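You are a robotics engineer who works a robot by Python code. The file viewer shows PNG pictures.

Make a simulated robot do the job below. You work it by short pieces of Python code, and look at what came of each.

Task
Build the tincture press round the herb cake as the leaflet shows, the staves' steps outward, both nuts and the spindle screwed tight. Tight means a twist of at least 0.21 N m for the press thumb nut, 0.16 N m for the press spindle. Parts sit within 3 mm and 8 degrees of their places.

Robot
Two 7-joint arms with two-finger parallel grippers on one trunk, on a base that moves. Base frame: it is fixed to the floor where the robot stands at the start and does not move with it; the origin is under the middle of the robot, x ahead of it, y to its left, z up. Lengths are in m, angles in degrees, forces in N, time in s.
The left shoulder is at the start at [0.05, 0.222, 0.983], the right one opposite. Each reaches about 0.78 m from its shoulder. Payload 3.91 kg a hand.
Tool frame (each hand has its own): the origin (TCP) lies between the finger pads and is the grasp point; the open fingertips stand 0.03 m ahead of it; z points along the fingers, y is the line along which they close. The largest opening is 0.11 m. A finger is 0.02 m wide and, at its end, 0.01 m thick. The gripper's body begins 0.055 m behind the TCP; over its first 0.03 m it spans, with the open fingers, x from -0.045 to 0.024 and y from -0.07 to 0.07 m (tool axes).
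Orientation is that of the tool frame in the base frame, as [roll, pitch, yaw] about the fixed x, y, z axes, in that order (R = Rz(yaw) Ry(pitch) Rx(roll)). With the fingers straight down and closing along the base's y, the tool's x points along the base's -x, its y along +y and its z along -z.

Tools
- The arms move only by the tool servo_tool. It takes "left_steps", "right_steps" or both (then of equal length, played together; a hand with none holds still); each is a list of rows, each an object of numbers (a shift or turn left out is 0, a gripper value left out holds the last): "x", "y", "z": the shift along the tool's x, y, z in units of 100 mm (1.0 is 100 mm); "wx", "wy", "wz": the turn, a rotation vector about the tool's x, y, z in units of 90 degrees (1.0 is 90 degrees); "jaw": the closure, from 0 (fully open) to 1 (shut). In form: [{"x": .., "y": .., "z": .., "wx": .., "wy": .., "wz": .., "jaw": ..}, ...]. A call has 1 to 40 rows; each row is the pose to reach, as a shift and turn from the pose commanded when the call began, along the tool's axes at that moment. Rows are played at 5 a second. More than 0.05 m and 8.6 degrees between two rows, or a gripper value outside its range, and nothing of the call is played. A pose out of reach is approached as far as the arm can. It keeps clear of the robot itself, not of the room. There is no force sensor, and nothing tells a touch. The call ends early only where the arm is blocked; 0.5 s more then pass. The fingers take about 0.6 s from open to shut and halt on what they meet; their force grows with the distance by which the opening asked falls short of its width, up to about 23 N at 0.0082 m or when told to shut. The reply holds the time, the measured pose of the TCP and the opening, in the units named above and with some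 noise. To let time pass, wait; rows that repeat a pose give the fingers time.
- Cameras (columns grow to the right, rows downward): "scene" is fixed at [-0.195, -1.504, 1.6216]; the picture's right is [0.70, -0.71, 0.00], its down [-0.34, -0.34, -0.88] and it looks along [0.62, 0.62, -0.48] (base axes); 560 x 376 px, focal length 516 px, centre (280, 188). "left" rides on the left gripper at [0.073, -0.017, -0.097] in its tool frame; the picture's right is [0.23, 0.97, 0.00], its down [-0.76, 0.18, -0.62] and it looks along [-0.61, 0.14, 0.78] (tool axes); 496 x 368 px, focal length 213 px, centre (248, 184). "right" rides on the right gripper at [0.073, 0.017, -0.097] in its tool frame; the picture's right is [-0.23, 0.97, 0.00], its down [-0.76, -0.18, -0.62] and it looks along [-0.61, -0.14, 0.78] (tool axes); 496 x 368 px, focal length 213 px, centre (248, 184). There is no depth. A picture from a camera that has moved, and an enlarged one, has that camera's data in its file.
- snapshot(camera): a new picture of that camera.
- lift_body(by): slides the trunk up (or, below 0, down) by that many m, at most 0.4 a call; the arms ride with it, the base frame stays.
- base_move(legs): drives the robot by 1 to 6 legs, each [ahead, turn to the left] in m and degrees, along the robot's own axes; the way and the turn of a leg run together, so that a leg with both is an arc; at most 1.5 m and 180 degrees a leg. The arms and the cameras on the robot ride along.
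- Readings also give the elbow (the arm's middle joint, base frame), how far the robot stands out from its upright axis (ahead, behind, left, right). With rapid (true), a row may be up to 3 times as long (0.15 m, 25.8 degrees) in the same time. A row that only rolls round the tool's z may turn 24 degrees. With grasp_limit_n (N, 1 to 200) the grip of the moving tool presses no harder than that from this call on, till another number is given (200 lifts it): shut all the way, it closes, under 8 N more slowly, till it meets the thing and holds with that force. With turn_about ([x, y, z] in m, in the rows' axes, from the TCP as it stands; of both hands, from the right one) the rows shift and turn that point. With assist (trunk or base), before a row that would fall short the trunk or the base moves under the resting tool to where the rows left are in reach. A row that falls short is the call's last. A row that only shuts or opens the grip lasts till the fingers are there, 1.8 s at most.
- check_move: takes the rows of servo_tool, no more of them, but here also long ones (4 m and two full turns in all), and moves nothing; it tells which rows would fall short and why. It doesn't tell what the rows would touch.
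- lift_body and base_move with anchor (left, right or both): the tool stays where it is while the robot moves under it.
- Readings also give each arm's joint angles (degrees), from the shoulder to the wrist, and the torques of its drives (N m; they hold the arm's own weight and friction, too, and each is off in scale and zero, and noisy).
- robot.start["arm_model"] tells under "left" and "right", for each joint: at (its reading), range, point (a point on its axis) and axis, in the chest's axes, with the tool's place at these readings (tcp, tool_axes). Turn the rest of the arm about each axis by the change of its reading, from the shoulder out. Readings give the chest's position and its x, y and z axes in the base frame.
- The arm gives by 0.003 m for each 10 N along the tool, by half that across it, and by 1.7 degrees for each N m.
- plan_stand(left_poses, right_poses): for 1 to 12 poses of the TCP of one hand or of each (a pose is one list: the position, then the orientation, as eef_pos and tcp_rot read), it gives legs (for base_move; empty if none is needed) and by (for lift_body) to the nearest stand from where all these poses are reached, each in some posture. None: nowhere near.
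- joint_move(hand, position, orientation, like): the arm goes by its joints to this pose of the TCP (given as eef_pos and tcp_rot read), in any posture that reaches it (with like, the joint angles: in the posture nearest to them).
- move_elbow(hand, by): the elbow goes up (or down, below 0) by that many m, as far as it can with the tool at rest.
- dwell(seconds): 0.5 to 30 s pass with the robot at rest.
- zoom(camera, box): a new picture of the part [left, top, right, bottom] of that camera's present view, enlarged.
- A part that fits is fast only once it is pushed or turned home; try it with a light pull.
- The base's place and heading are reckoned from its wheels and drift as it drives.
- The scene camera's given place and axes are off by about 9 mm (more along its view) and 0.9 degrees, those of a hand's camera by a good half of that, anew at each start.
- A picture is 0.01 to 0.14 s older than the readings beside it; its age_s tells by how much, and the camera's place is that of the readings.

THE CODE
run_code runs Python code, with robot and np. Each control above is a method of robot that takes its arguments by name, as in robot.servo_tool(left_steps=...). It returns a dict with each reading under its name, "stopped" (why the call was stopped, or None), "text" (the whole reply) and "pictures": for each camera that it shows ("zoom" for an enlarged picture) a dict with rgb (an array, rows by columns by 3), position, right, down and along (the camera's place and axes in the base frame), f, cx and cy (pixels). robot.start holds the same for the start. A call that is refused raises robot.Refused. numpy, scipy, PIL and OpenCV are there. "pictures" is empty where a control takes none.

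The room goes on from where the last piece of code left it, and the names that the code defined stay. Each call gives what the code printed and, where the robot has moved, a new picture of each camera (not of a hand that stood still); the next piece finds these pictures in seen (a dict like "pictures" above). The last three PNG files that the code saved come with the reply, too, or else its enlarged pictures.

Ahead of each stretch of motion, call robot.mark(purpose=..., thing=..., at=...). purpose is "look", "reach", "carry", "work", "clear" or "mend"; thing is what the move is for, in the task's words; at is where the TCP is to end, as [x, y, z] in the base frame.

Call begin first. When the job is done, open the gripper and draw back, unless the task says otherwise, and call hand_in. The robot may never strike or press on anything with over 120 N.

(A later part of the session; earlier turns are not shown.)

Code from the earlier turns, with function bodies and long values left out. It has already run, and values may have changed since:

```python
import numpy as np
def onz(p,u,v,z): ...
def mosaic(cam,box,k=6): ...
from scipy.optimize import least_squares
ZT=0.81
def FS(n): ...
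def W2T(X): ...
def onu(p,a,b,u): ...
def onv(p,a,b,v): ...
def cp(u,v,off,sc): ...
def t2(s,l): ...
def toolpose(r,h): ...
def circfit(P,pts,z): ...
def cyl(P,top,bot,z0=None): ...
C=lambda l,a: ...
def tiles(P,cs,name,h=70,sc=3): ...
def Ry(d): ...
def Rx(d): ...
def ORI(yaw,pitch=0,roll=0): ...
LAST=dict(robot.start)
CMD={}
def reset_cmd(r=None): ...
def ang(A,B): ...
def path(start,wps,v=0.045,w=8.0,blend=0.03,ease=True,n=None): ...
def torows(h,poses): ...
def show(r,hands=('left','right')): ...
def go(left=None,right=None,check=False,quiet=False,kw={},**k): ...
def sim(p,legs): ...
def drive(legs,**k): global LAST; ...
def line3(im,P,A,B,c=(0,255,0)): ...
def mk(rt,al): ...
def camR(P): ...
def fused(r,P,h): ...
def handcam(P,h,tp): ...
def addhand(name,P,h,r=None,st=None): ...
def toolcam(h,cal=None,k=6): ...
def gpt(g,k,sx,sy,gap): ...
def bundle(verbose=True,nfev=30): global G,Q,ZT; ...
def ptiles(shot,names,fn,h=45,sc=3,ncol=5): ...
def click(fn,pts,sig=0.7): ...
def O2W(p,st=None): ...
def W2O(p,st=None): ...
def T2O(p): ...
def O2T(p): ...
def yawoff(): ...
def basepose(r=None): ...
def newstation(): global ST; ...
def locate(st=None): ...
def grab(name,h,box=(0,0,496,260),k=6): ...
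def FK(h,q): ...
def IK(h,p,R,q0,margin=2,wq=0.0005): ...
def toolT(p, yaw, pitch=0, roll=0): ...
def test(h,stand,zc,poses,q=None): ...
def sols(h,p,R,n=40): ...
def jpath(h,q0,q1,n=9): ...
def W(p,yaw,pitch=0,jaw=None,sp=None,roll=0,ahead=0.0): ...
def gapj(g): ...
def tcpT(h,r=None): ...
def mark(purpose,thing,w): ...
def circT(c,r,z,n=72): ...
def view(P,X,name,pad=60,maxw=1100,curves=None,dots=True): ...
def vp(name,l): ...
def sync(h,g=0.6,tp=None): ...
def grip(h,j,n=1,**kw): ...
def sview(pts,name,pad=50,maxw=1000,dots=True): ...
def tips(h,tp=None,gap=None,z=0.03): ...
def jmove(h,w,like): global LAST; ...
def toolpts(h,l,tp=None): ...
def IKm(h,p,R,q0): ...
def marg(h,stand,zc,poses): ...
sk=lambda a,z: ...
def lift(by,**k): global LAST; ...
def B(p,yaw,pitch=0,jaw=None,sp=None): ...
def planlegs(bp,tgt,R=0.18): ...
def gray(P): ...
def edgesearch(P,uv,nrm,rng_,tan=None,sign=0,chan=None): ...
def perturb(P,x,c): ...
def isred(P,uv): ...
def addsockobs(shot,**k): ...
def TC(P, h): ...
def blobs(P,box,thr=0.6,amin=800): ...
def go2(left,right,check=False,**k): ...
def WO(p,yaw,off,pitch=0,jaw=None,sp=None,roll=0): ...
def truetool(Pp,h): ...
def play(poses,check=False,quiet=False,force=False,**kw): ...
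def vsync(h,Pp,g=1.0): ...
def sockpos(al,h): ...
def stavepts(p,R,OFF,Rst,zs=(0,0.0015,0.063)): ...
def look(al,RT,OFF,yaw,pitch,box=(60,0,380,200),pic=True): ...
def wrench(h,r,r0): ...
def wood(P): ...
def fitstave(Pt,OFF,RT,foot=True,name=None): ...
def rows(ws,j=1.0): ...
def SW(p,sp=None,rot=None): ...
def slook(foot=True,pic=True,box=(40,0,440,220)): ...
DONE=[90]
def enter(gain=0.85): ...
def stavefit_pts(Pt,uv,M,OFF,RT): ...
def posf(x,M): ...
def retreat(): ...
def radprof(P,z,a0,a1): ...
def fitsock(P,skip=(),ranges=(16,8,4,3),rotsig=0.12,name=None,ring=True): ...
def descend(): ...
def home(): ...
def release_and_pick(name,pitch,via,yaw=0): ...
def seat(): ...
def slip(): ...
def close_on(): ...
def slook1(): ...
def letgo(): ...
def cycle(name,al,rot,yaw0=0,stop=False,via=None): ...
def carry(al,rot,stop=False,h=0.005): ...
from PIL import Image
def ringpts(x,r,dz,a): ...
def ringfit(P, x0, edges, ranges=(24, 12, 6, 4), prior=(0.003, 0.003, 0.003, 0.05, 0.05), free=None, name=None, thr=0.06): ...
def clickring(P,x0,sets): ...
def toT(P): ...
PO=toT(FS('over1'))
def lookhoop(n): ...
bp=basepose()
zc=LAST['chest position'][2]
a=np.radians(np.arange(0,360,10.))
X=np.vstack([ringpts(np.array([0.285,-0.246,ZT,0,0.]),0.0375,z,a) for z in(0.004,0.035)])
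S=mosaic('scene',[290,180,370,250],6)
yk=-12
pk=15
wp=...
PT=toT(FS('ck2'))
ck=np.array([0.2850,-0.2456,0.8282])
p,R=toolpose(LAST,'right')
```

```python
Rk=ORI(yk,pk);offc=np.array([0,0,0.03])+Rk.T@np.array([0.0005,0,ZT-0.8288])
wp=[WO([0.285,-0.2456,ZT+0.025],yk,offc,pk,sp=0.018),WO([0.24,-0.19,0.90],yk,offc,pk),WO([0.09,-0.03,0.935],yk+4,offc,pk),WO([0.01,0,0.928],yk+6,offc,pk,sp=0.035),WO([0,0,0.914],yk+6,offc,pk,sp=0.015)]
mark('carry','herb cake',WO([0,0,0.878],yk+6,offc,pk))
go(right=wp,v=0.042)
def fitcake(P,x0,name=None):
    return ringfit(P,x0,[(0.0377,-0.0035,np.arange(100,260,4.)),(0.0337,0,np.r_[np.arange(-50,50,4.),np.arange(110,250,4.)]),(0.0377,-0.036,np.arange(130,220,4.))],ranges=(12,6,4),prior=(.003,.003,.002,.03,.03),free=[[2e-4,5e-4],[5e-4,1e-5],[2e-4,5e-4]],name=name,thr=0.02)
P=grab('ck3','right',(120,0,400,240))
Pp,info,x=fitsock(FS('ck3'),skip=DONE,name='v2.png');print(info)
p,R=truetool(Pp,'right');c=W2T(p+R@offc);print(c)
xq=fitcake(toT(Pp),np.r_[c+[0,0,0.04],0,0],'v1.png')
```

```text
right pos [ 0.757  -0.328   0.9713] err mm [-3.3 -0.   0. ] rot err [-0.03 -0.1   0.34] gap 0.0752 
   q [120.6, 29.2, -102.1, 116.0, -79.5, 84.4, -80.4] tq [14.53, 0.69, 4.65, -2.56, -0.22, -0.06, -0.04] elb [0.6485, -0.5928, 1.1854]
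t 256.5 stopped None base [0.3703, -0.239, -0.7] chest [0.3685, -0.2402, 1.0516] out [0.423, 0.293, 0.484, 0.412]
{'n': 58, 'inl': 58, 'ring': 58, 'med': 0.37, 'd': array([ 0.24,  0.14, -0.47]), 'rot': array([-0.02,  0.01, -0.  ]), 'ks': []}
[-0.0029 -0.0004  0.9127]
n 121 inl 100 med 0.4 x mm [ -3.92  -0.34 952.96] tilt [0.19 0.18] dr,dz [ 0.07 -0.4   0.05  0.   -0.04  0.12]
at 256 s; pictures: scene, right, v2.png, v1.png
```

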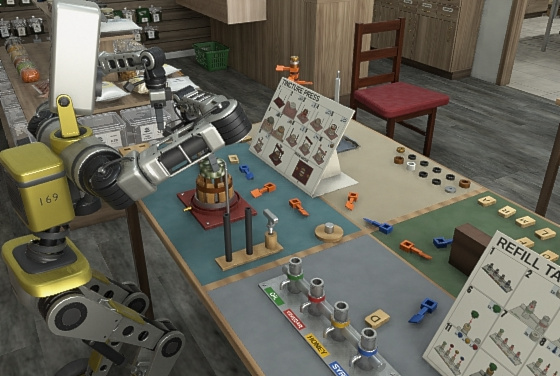

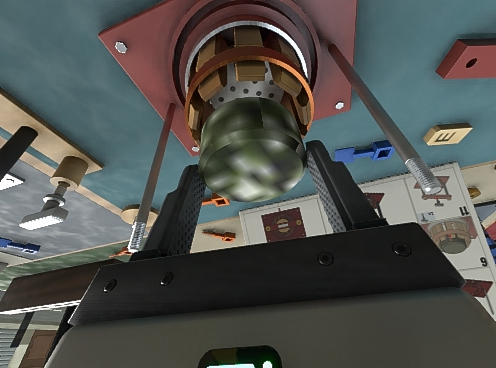

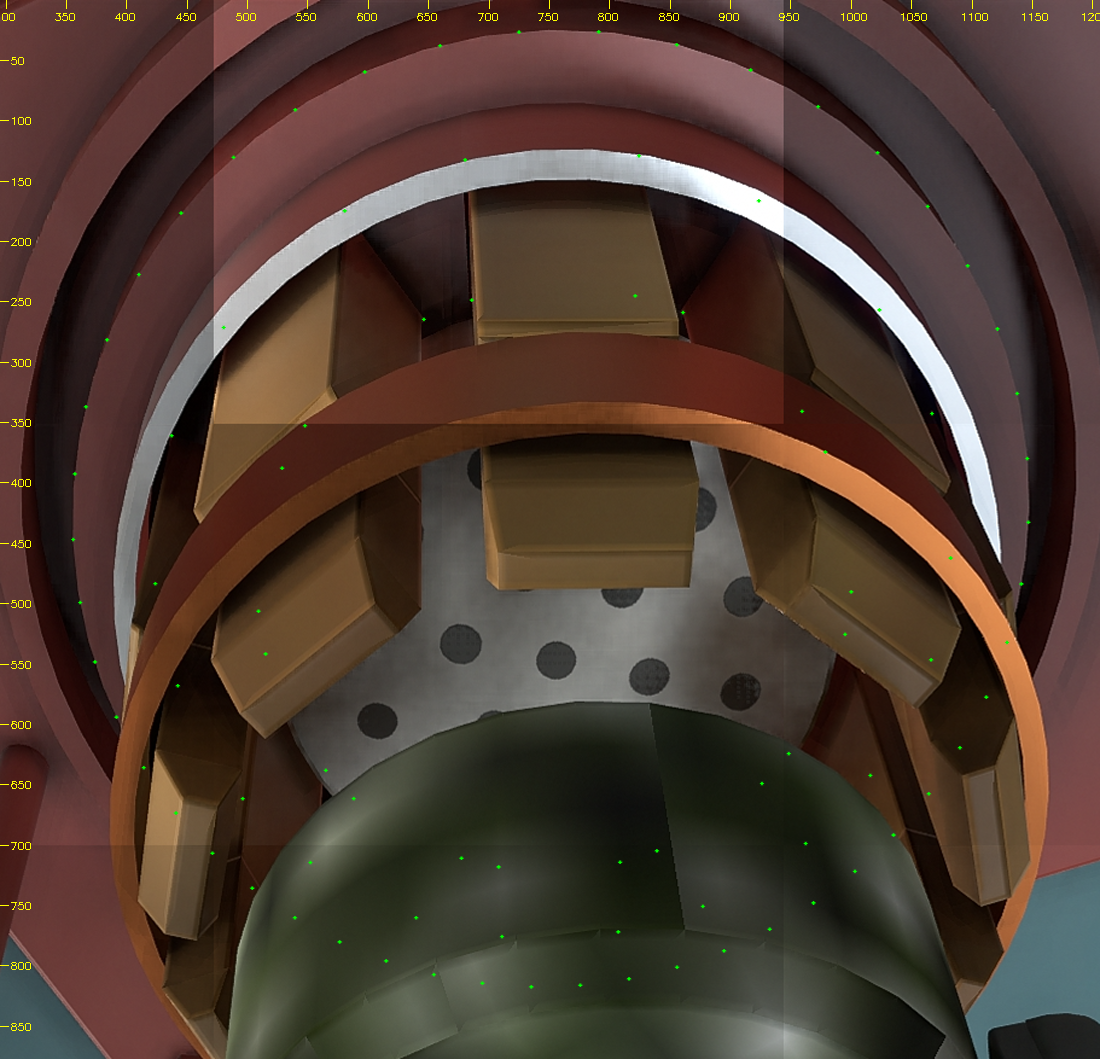

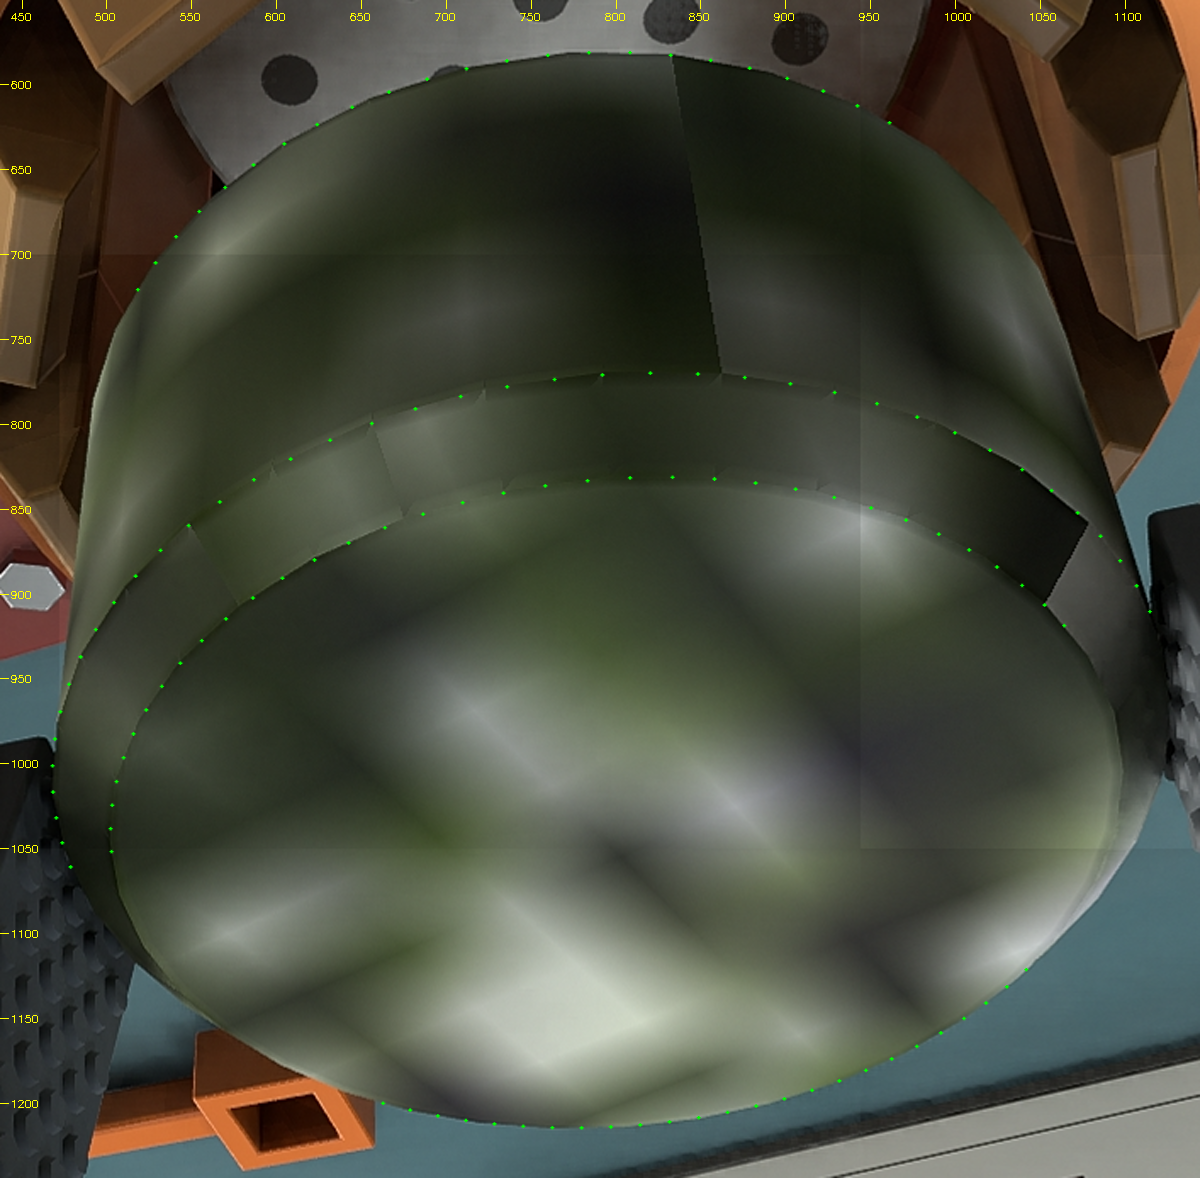

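```python
corr=np.array([0.0028,0.0003,0])
go(right=[WO(corr+[0,0,0.905],yk+6,offc,pk,sp=0.009),WO(corr+[0,0,0.888],yk+6,offc,pk,sp=0.013),WO(corr+[0,0,0.8792],yk+6,offc,pk,sp=0.007)])
P=grab('ck4','right',(120,0,400,240))
Pp,info,x=fitsock(FS('ck4'),skip=DONE);print(info)
p,R=truetool(Pp,'right');c=W2T(p+R@offc);print(c)
xq=ringfit(toT(Pp),np.r_[c+[-0.001,0,0.04],0,0],[(0.0377,-0.0038,np.arange(100,260,4.)),(0.0337,0,np.r_[np.arange(-50,50,4.),np.arange(110,250,4.)])],ranges=(8,6,4),prior=(.003,.003,.001,.005,.005),free=[[2e-4,3e-4],[2e-4,1e-5]],name='v1.png',thr=0.02)
```

```text
right pos [ 0.7618 -0.3295  0.9364] err mm [-1.3 -1.3 -0.1] rot err [-0.06 -0.19  0.44] gap 0.0752 
   q [116.9, 29.1, -104.8, 117.2, -84.5, 81.5, -78.8] tq [14.96, 0.64, 4.34, -2.6, -0.2, -0.01, -0.02] elb [0.6582, -0.5959, 1.1679]
t 257.9 stopped None base [0.3703, -0.239, -0.7] chest [0.3684, -0.2402, 1.0516] out [0.425, 0.293, 0.484, 0.413]
{'n': 57, 'inl': 57, 'ring': 57, 'med': 0.39, 'd': array([-0.18,  0.03, -0.53]), 'rot': array([-0.02,  0.03, -0.  ]), 'ks': []}
[ 0.002  -0.0009  0.8787]
n 100 inl 83 med 0.36 x mm [  0.85  -0.75 919.1 ] tilt [0.23 0.1 ] dr,dz [ 0.02 -0.13  0.01  0.  ]
at 258 s; pictures: scene, right, v1.png
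```

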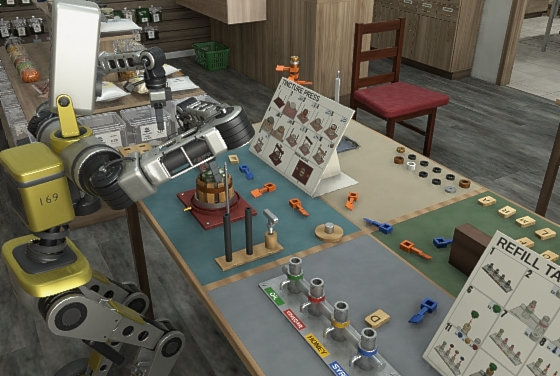

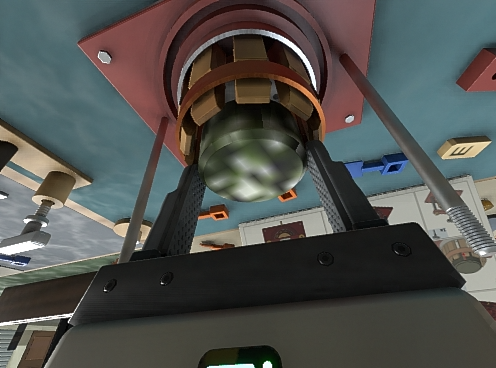

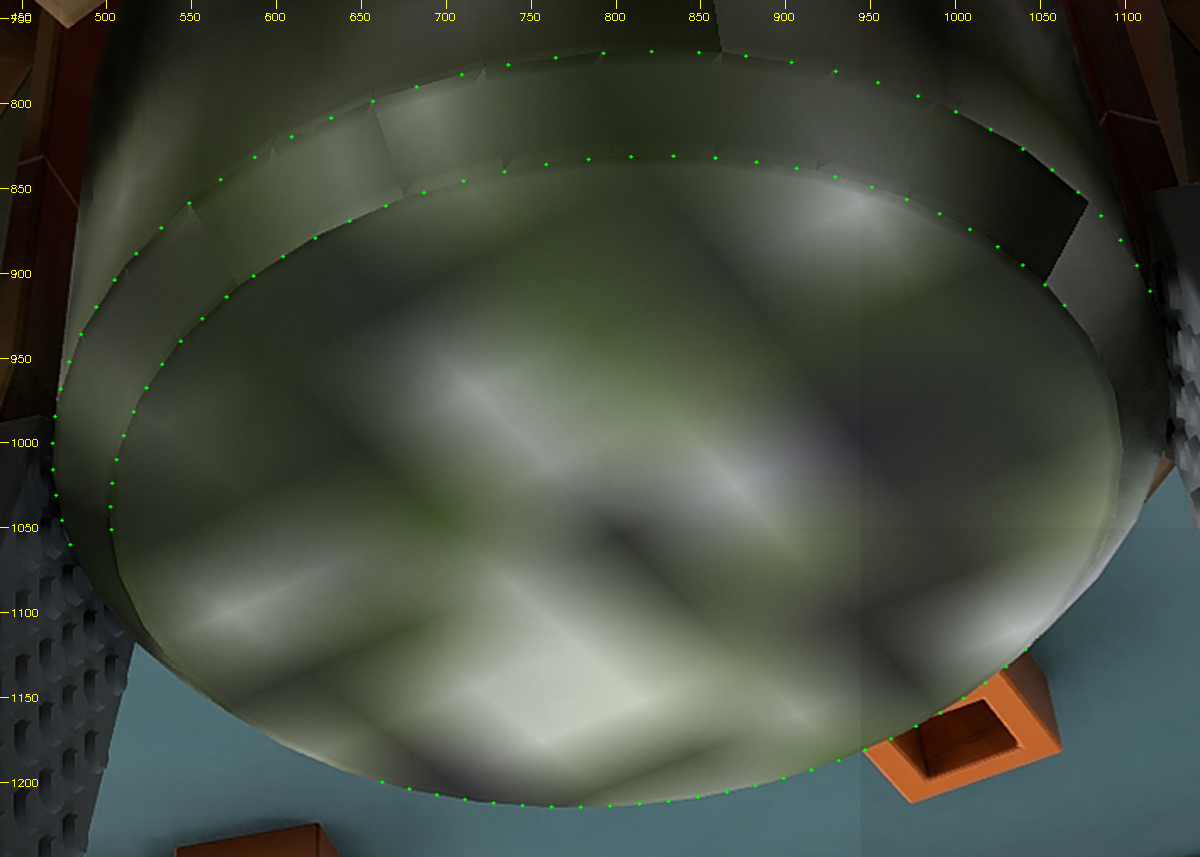

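```python
mark('clear','herb cake',CMD['right'])
grip('right',gapj(0.094))
P=grab('ck5','right',(120,0,400,240))
Pp,info,x=fitsock(FS('ck5'),skip=DONE);print(info)
a=np.radians(np.arange(0,360,10.))
view(toT(Pp),np.vstack([ringpts(np.array([0,0,0.8765,0,0.]),r,z,a) for r,z in((0.0337,0),(0.0377,-0.004))]),'v1.png',pad=100)
PF=toT(FS('fo0'))
view(PF,np.vstack([ringpts(np.array([0.210,-0.308,ZT,0,0.]),r,z,a) for r,z in((0.04,0.01),(0.0134,0.03))]),'v2.png',pad=30)
```

```text
right pos [ 0.7621 -0.3298  0.9364] err mm [-1.  -1.6 -0.1] rot err [-0.06 -0.19  0.44] gap 0.0944 
   q [116.9, 29.2, -104.8, 117.2, -84.6, 81.5, -78.9] tq [14.86, -0.07, 4.25, -2.07, -0.09, -0.01, 0.01] elb [0.6582, -0.5959, 1.1679]
t 258.5 stopped None base [0.3703, -0.239, -0.7] chest [0.3684, -0.2402, 1.0516] out [0.425, 0.293, 0.484, 0.413]
{'n': 58, 'inl': 58, 'ring': 58, 'med': 0.41, 'd': array([-0.15,  0.04, -0.55]), 'rot': array([-0.01,  0.03, -0.  ]), 'ks': []}
at 259 s; pictures: scene, right, v1.png, v2.png
```

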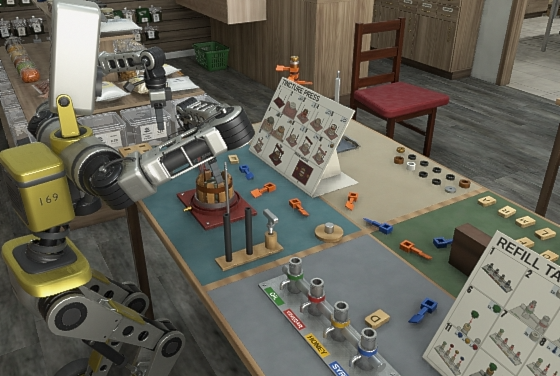

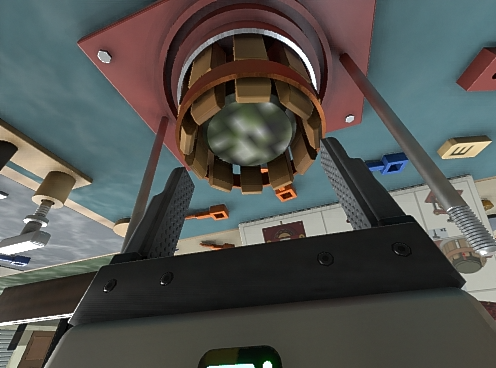

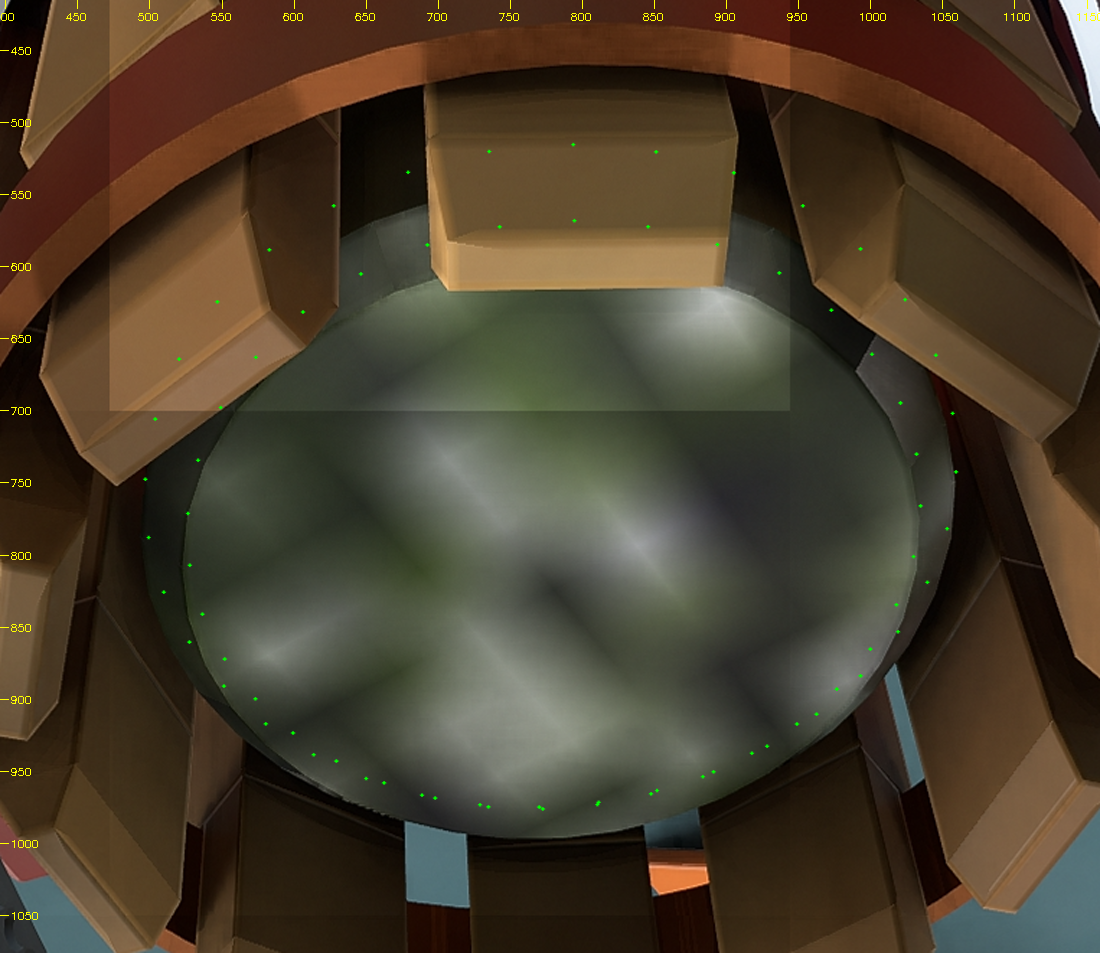

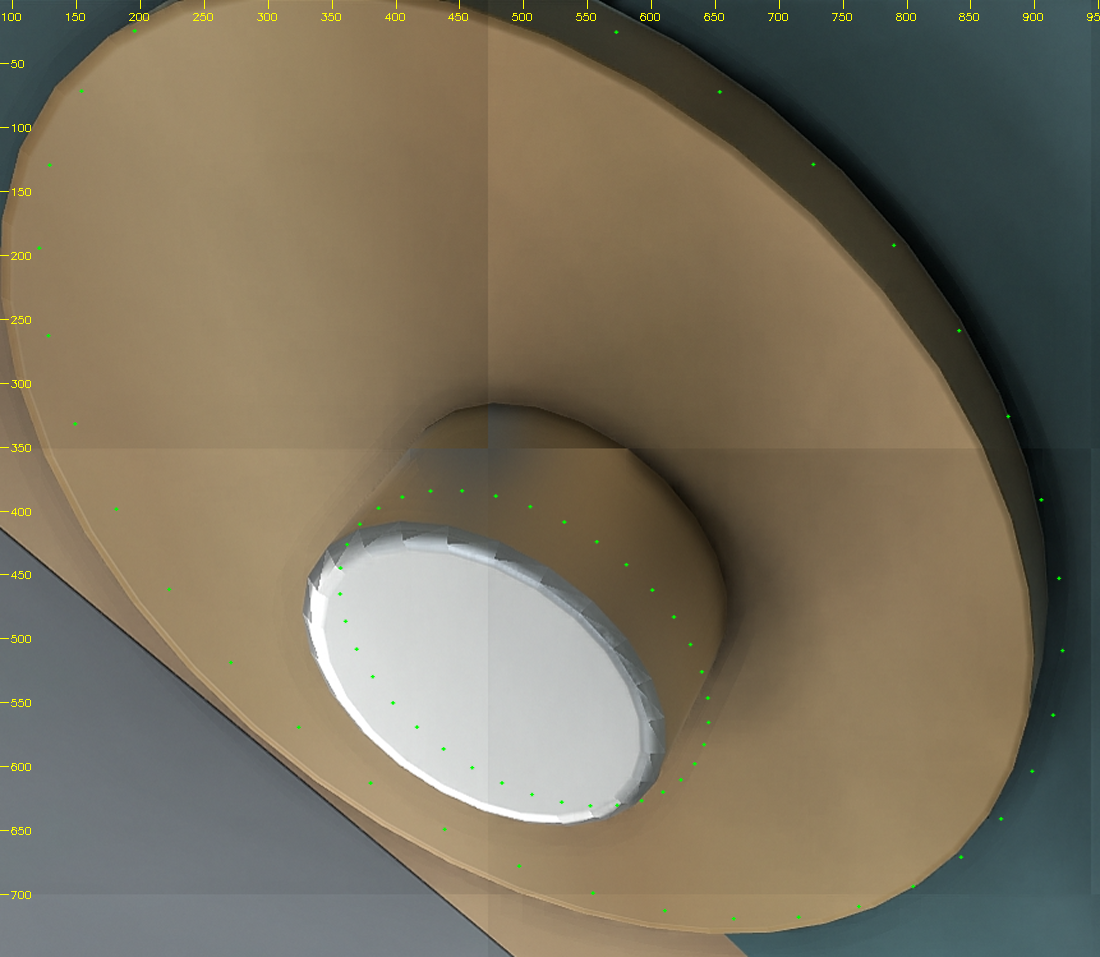

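```python
PT=toT(Pp)
xq=ringfit(PT,np.r_[0.003,0,0.8765,0,0],[(0.0337,0,np.r_[np.arange(-150,135,3.),np.arange(144,152,2.),np.arange(188,204,2.)]),(0.0377,-0.0039,np.r_[np.arange(60,110,3.),np.arange(-115,-70,3.),np.arange(146,152,2.),np.arange(188,198,2.)])],ranges=(8,6,4),prior=(.005,.005,.005,.003,.003),free=[[1e-5,1e-5],[1e-5,1e-5]],name='v1.png',thr=0.015)
```

```text
n 128 inl 81 med 1.12 x mm [  4.22  -0.72 875.48] tilt [ 0.07 -2.49] dr,dz [-0.  0.  0. -0.]
at 259 s; pictures: v1.png
```

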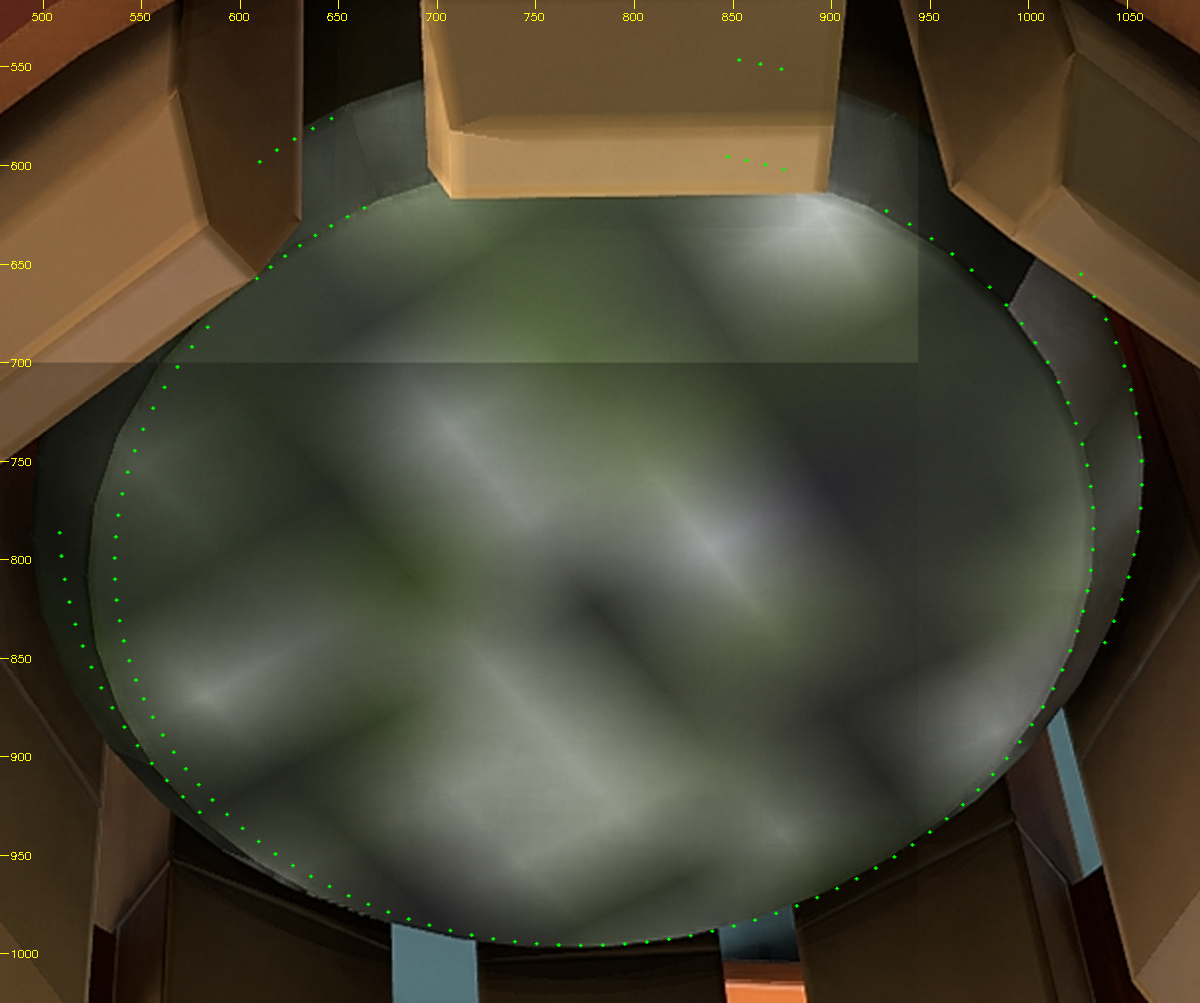

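```python
top=vp('v1.png',[(89,570),(118,436),(255,278),(430,185),(835,190),(1008,305),(1093,520),(1080,438),(580,946)])
ch=vp('v1.png',[(33,520),(350,106),(415,80),(893,114),(1142,460)])
def f(y):
    r=[]
    for rr,dz,pts in((0.0337,0,top),(0.0377,-0.0039,ch)):
        for u,v in pts: r.append(np.linalg.norm(onz(PT,u,v,y[2]+dz)[:2]-y[:2])-rr)
    return np.array(r)*1e3
s=least_squares(f,[0,0,0.877],x_scale=1e-3);print(s.x,np.round(s.fun,2))
xq=ringfit(PT,np.r_[s.x,0,0],[(0.0337,0,np.r_[np.arange(-120,135,3.),np.arange(144,152,2.)]),(0.0377,-0.0039,np.r_[np.arange(60,110,3.),np.arange(-115,-70,3.)])],ranges=(4,3),prior=(.005,.005,.005,.01,.01),free=[[1e-5,1e-5],[1e-5,1e-5]],name='v1.png',thr=0.015)
```

```text
[ 0.0014 -0.0009  0.8791] [ 0.07  0.14 -0.26 -0.08  0.2   0.21 -0.08 -0.06  0.03 -0.06 -0.04  0.1  -0.09 -0.08]
n 117 inl 114 med 0.27 x mm [  1.4   -0.9  879.25] tilt [ 0.02 -0.17] dr,dz [ 0.  0. -0. -0.]
at 259 s; pictures: v1.png
```

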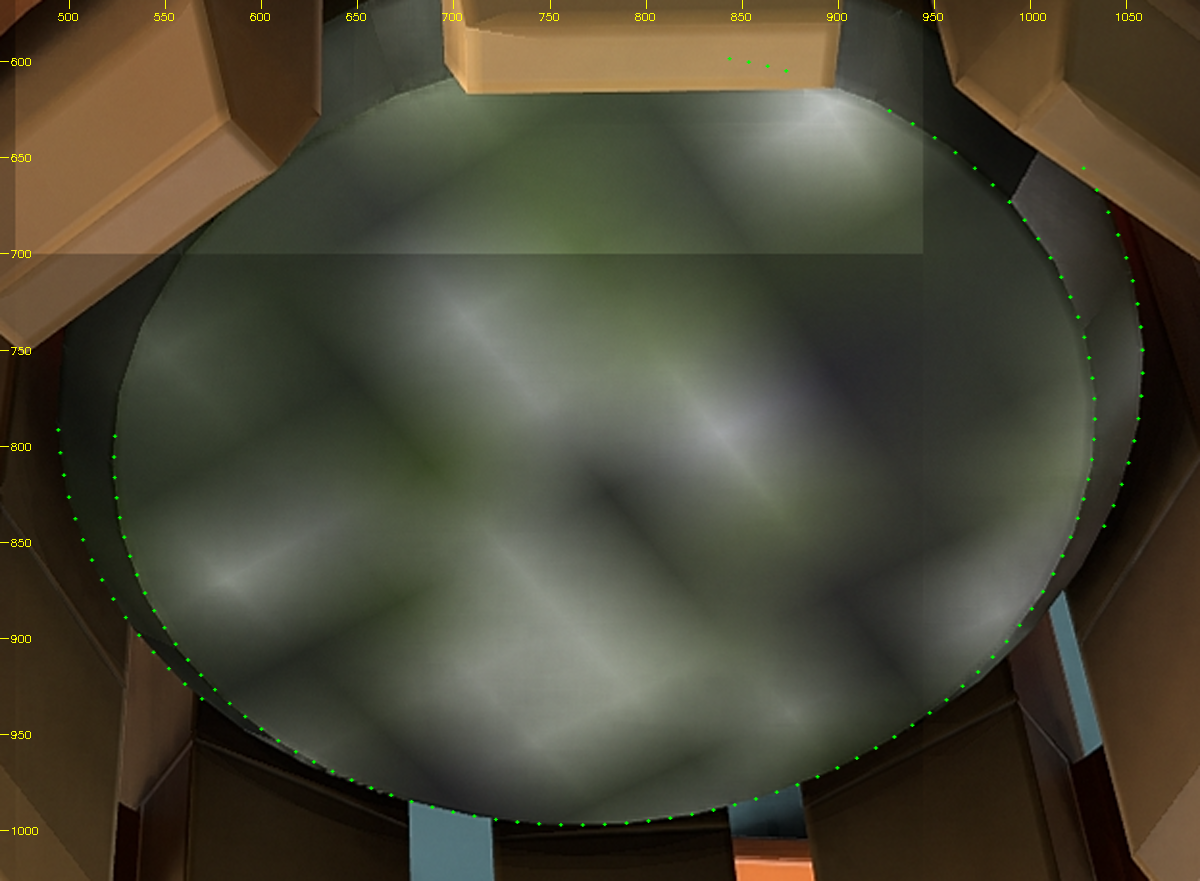

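```python
dtop=vp('v2.png',[(2,250),(45,455),(165,640),(380,830),(560,910),(700,932),(870,905),(1010,770),(1033,660),(985,450),(900,300),(735,145),(550,38),(55,88),(18,150)])
dbot=vp('v2.png',[(600,0),(700,57),(842,170),(955,325),(1030,480)])
kb=vp('v2.png',[(425,428),(495,403),(560,415),(628,448),(700,525),(726,600)])
kt=vp('v2.png',[(303,605),(330,545),(405,521),(520,557),(620,637),(665,730),(650,790),(560,823),(460,800),(360,720)])
def f(y):
    r=[]
    for rr,z,pts in((y[2],ZT+y[3],dtop),(y[2],ZT+0.0008,dbot),(y[4],ZT+y[3]+0.0005,kb),(y[4],ZT+y[5],kt)):
        for u,v in pts: r.append(np.linalg.norm(onz(PF,u,v,z)[:2]-y[:2])-rr)
    return np.array(r)*1e3
s=least_squares(f,[0.21,-0.31,0.04,0.011,0.0134,0.03],x_scale=1e-3);print(s.x,np.round(s.fun,2));fo=s.x
view(PO,np.vstack([ringpts(np.r_[fo[:2],ZT,0,0.],r,z,a) for r,z in((fo[2],fo[3]),(fo[4],fo[5]))]),'v1.png',pad=30)
```

```text
[ 0.2096 -0.3113  0.0403  0.0105  0.013   0.0317] [-0.25 -0.11 -0.16  0.78  0.58 -0.06 -0.37 -0.25 -0.16 -0.05  0.53  0.02 -0.17 -0.17 -0.07  0.17  0.08  0.22 -0.51 -0.03  0.11  0.18  0.16  0.4
  0.26  0.09  0.03  0.06  0.04 -0.45 -0.35  0.02  0.14 -0.14  0.   -0.56]
at 259 s; pictures: v1.png
```

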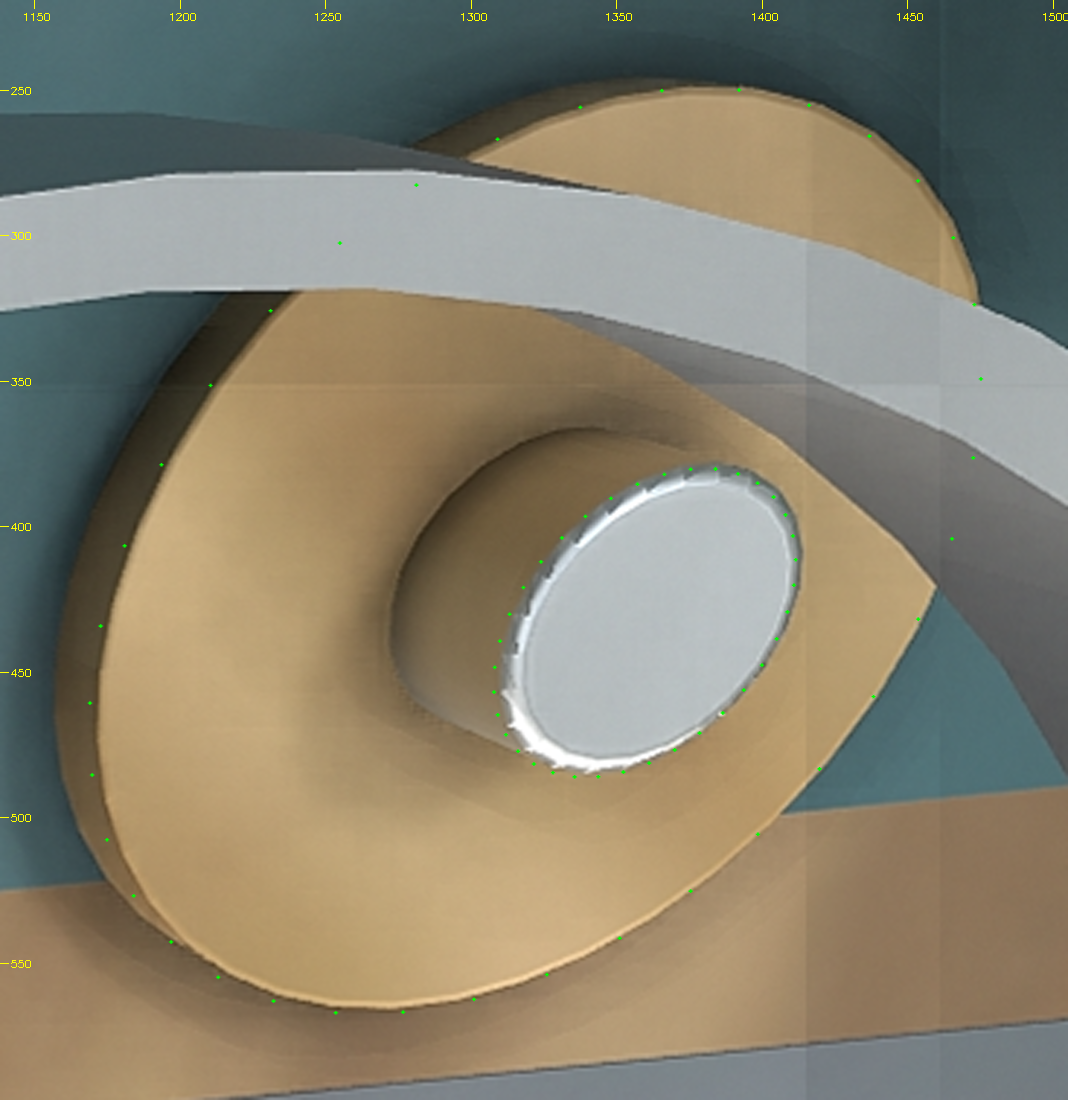

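```python
yf=-30;pf=np.array([0.2099,-0.3110,ZT+0.0170])
wp=[W([0.008,-0.001,0.935],yk+6,13,ahead=0.03,sp=0.025,jaw=gapj(0.085)),W([0.10,-0.04,0.945],-14,8,ahead=0.03,jaw=gapj(0.046)),W([0.19,-0.26,0.90],-28,1,ahead=0.03),W(pf+[0,0,0.032],yf,0,ahead=0.03,sp=0.03)]
mark('reach','follower',W(pf,yf,0,ahead=0.03))
go(right=wp)
def fitfol(P,x0,name=None,prior=(.003,.003,.001,.003,.003),yaw=yf,ranges=(14,8,4,3)):
    A=np.r_[np.arange(-40,40,4.),np.arange(110,250,4.)]+yaw
    return ringfit(P,x0,[(0.0401,0,A),(0.0125,0.0205,np.arange(-70,70,10.)+yaw)],ranges=ranges,prior=prior,free=[[2e-4,1e-5],[3e-4,5e-4]],name=name,thr=0.03)
P=grab('fo1','right',(170,30,340,220));PT=toT(FS('fo1'))
xq=fitfol(PT,np.r_[pf[:2],ZT+0.0112,0,0],'v1.png')
p,R=toolpose(LAST,'right');print(O2T(p+R[:,2]*0.03),pf)
```

```text
right pos [ 0.9144 -0.6752  0.8787] err mm [-2.6 -0.5 -0.8] rot err [ 0.01 -0.14  0.04] gap 0.0464 
   q [101.3, 47.5, -109.5, 53.1, -77.2, 85.5, -136.3] tq [19.46, -2.53, 3.67, -1.54, 0.03, -0.06, 0.03] elb [0.6272, -0.6715, 1.0847]
t 261.6 stopped None base [0.3703, -0.239, -0.7] chest [0.3683, -0.2402, 1.0518] out [0.605, 0.293, 0.484, 0.495]
n 69 inl 67 med 0.33 x mm [ 208.79 -310.25  811.93] tilt [0.04 0.04] dr,dz [ 0.02 -0.    0.04  0.71]
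[ 0.2075 -0.312   0.8487] [ 0.2099 -0.311   0.8175]
at 262 s; pictures: scene, right, v1.png
```

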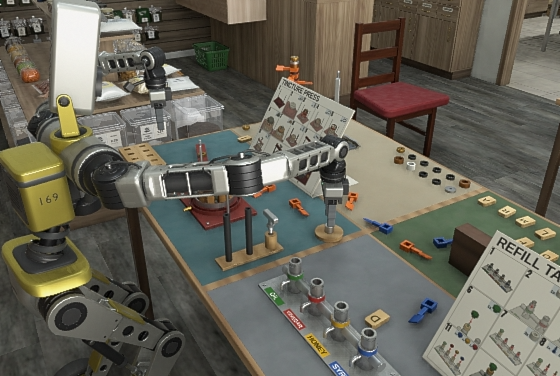

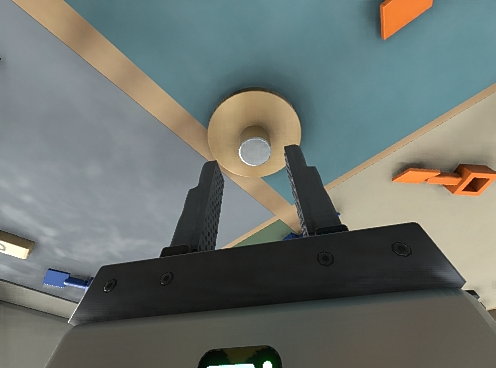

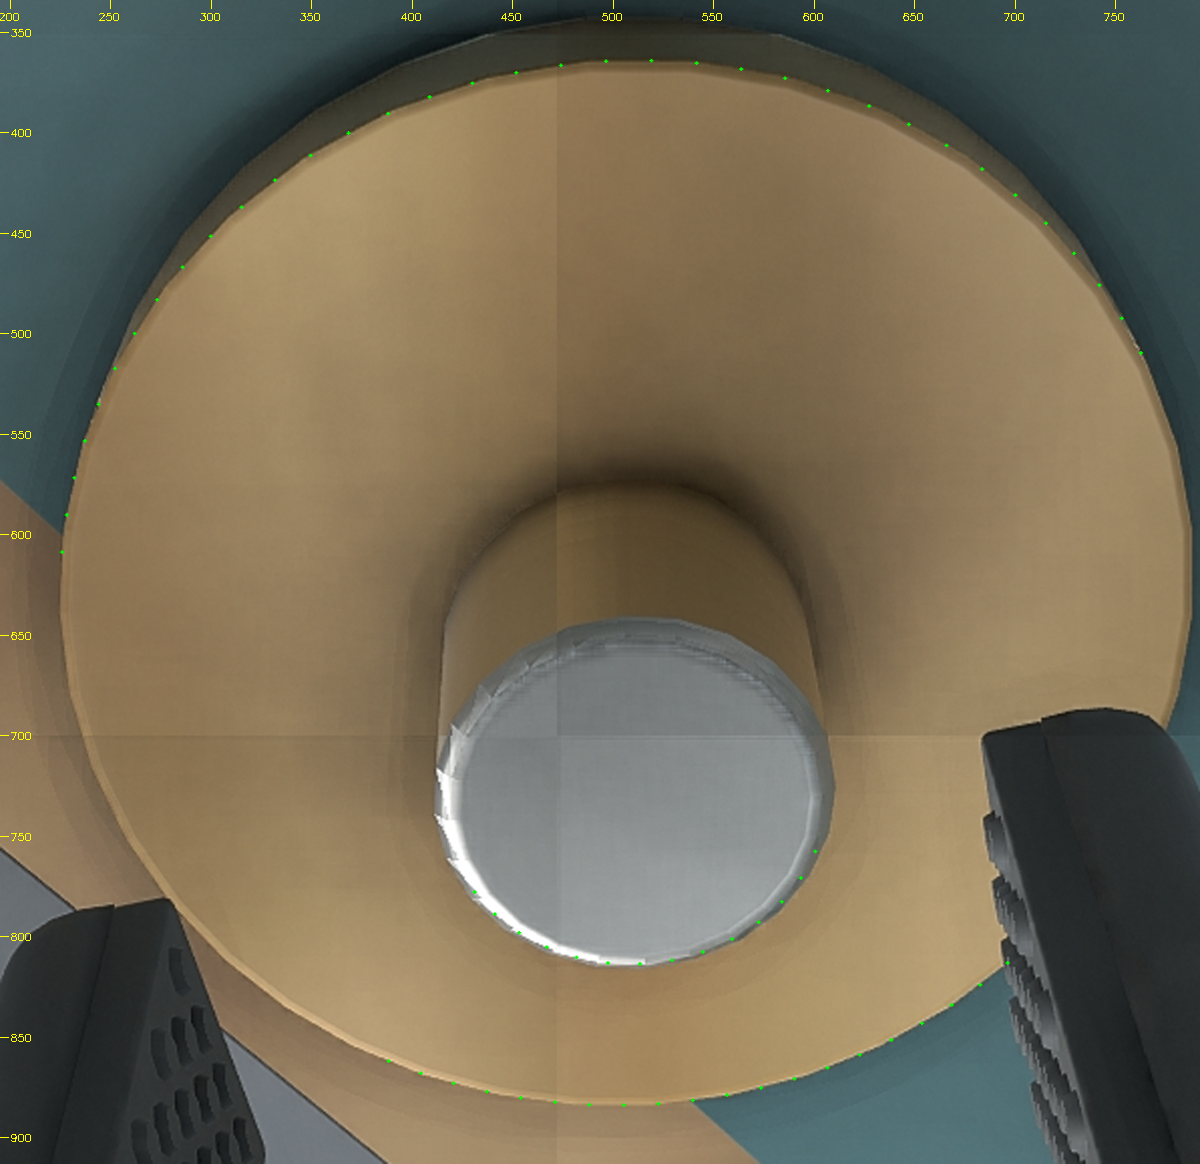

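```python
pf2=pf+[0.0009,0.0013,-0.0003]
go(right=[W(pf2+[0,0,0.012],yf,0,ahead=0.03,sp=0.018,jaw=gapj(0.042)),W(pf2,yf,0,ahead=0.03,sp=0.009,jaw=gapj(0.037))])
p,R=toolpose(LAST,'right');tp_=O2T(p+R[:,2]*0.03);print(tp_)
grip('right',1.0,grasp_limit_n=18)
assert 0.022<LAST['right_finger_gap']<0.029
offf=np.array([0,0,0.03+tp_[2]-ZT])
mark('carry','follower',WO([0,0,0.879],yf,offf))
wp=[WO([pf2[0],pf2[1],ZT+0.025],yf,offf,sp=0.018),WO([0.19,-0.25,0.895],yf,offf),WO([0.09,-0.035,0.935],yf,offf),WO([0.012,0,0.928],yf,offf,sp=0.035),WO([0.002,0,0.914],yf,offf,sp=0.015)]
go(right=wp,v=0.042)
P=grab('fo2','right',(120,0,400,240))
Pp,info,x=fitsock(FS('fo2'),skip=DONE,name='v2.png');print(info)
p,R=truetool(Pp,'right');c=W2T(p+R@offf);print(c)
xq=ringfit(toT(Pp),np.r_[c+[0,0,0.0114],0,0],[(0.0401,0,np.r_[np.arange(-20,20,4.),np.arange(100,250,4.)]+yf)],ranges=(14,8,4,3),prior=(.003,.003,.001,.01,.01),name='v1.png',thr=0.03)
```

```text
right pos [ 0.9162 -0.6718  0.8476] err mm [-2.   1.8  0.4] rot err [-0.05 -0.22  0.05] gap 0.0373 
   q [97.6, 47.0, -109.5, 53.0, -77.5, 82.0, -135.9] tq [19.59, -1.37, 3.62, -1.2, 0.08, 0.0, 0.03] elb [0.6293, -0.6694, 1.0713]
t 263.1 stopped None base [0.3703, -0.239, -0.7] chest [0.3684, -0.2402, 1.0518] out [0.607, 0.293, 0.484, 0.494]
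[ 0.2087 -0.3083  0.8176]
right pos [ 0.9162 -0.6718  0.8476] err mm [-2.   1.8  0.4] rot err [-0.05 -0.22  0.05] gap 0.0251 
   q [97.6, 47.0, -109.5, 53.0, -77.5, 82.0, -135.9] tq [18.8, -1.29, 3.78, -1.46, 0.12, -0.02, 0.0] elb [0.6293, -0.6694, 1.0713]
t 263.8 stopped None base [0.3703, -0.239, -0.7] chest [0.3684, -0.2402, 1.0518] out [0.607, 0.293, 0.484, 0.494]
right pos [ 0.7684 -0.3306  0.9617] err mm [-1.8  0.   0.6] rot err [-0.05 -0.22  0.05] gap 0.0251 
   q [117.6, 29.7, -103.4, 105.0, -67.0, 85.0, -68.7] tq [15.77, 0.08, 4.71, -2.83, 0.08, -0.08, -0.04] elb [0.6572, -0.5946, 1.1705]
t 267.1 stopped None base [0.3703, -0.239, -0.7] chest [0.3692, -0.2386, 1.0494] out [0.454, 0.293, 0.484, 0.415]
{'n': 56, 'inl': 56, 'ring': 56, 'med': 0.26, 'd': array([-0.89, -0.88,  0.09]), 'rot': array([ 0.  ,  0.01, -0.  ]), 'ks': []}
[-0.0001 -0.0009  0.9152]
n 47 inl 45 med 0.34 x mm [  0.37  -1.3  926.43] tilt [-0.12 -0.07] dr,dz [-0.01 -0.  ]
at 267 s; pictures: scene, right, v2.png, v1.png
```

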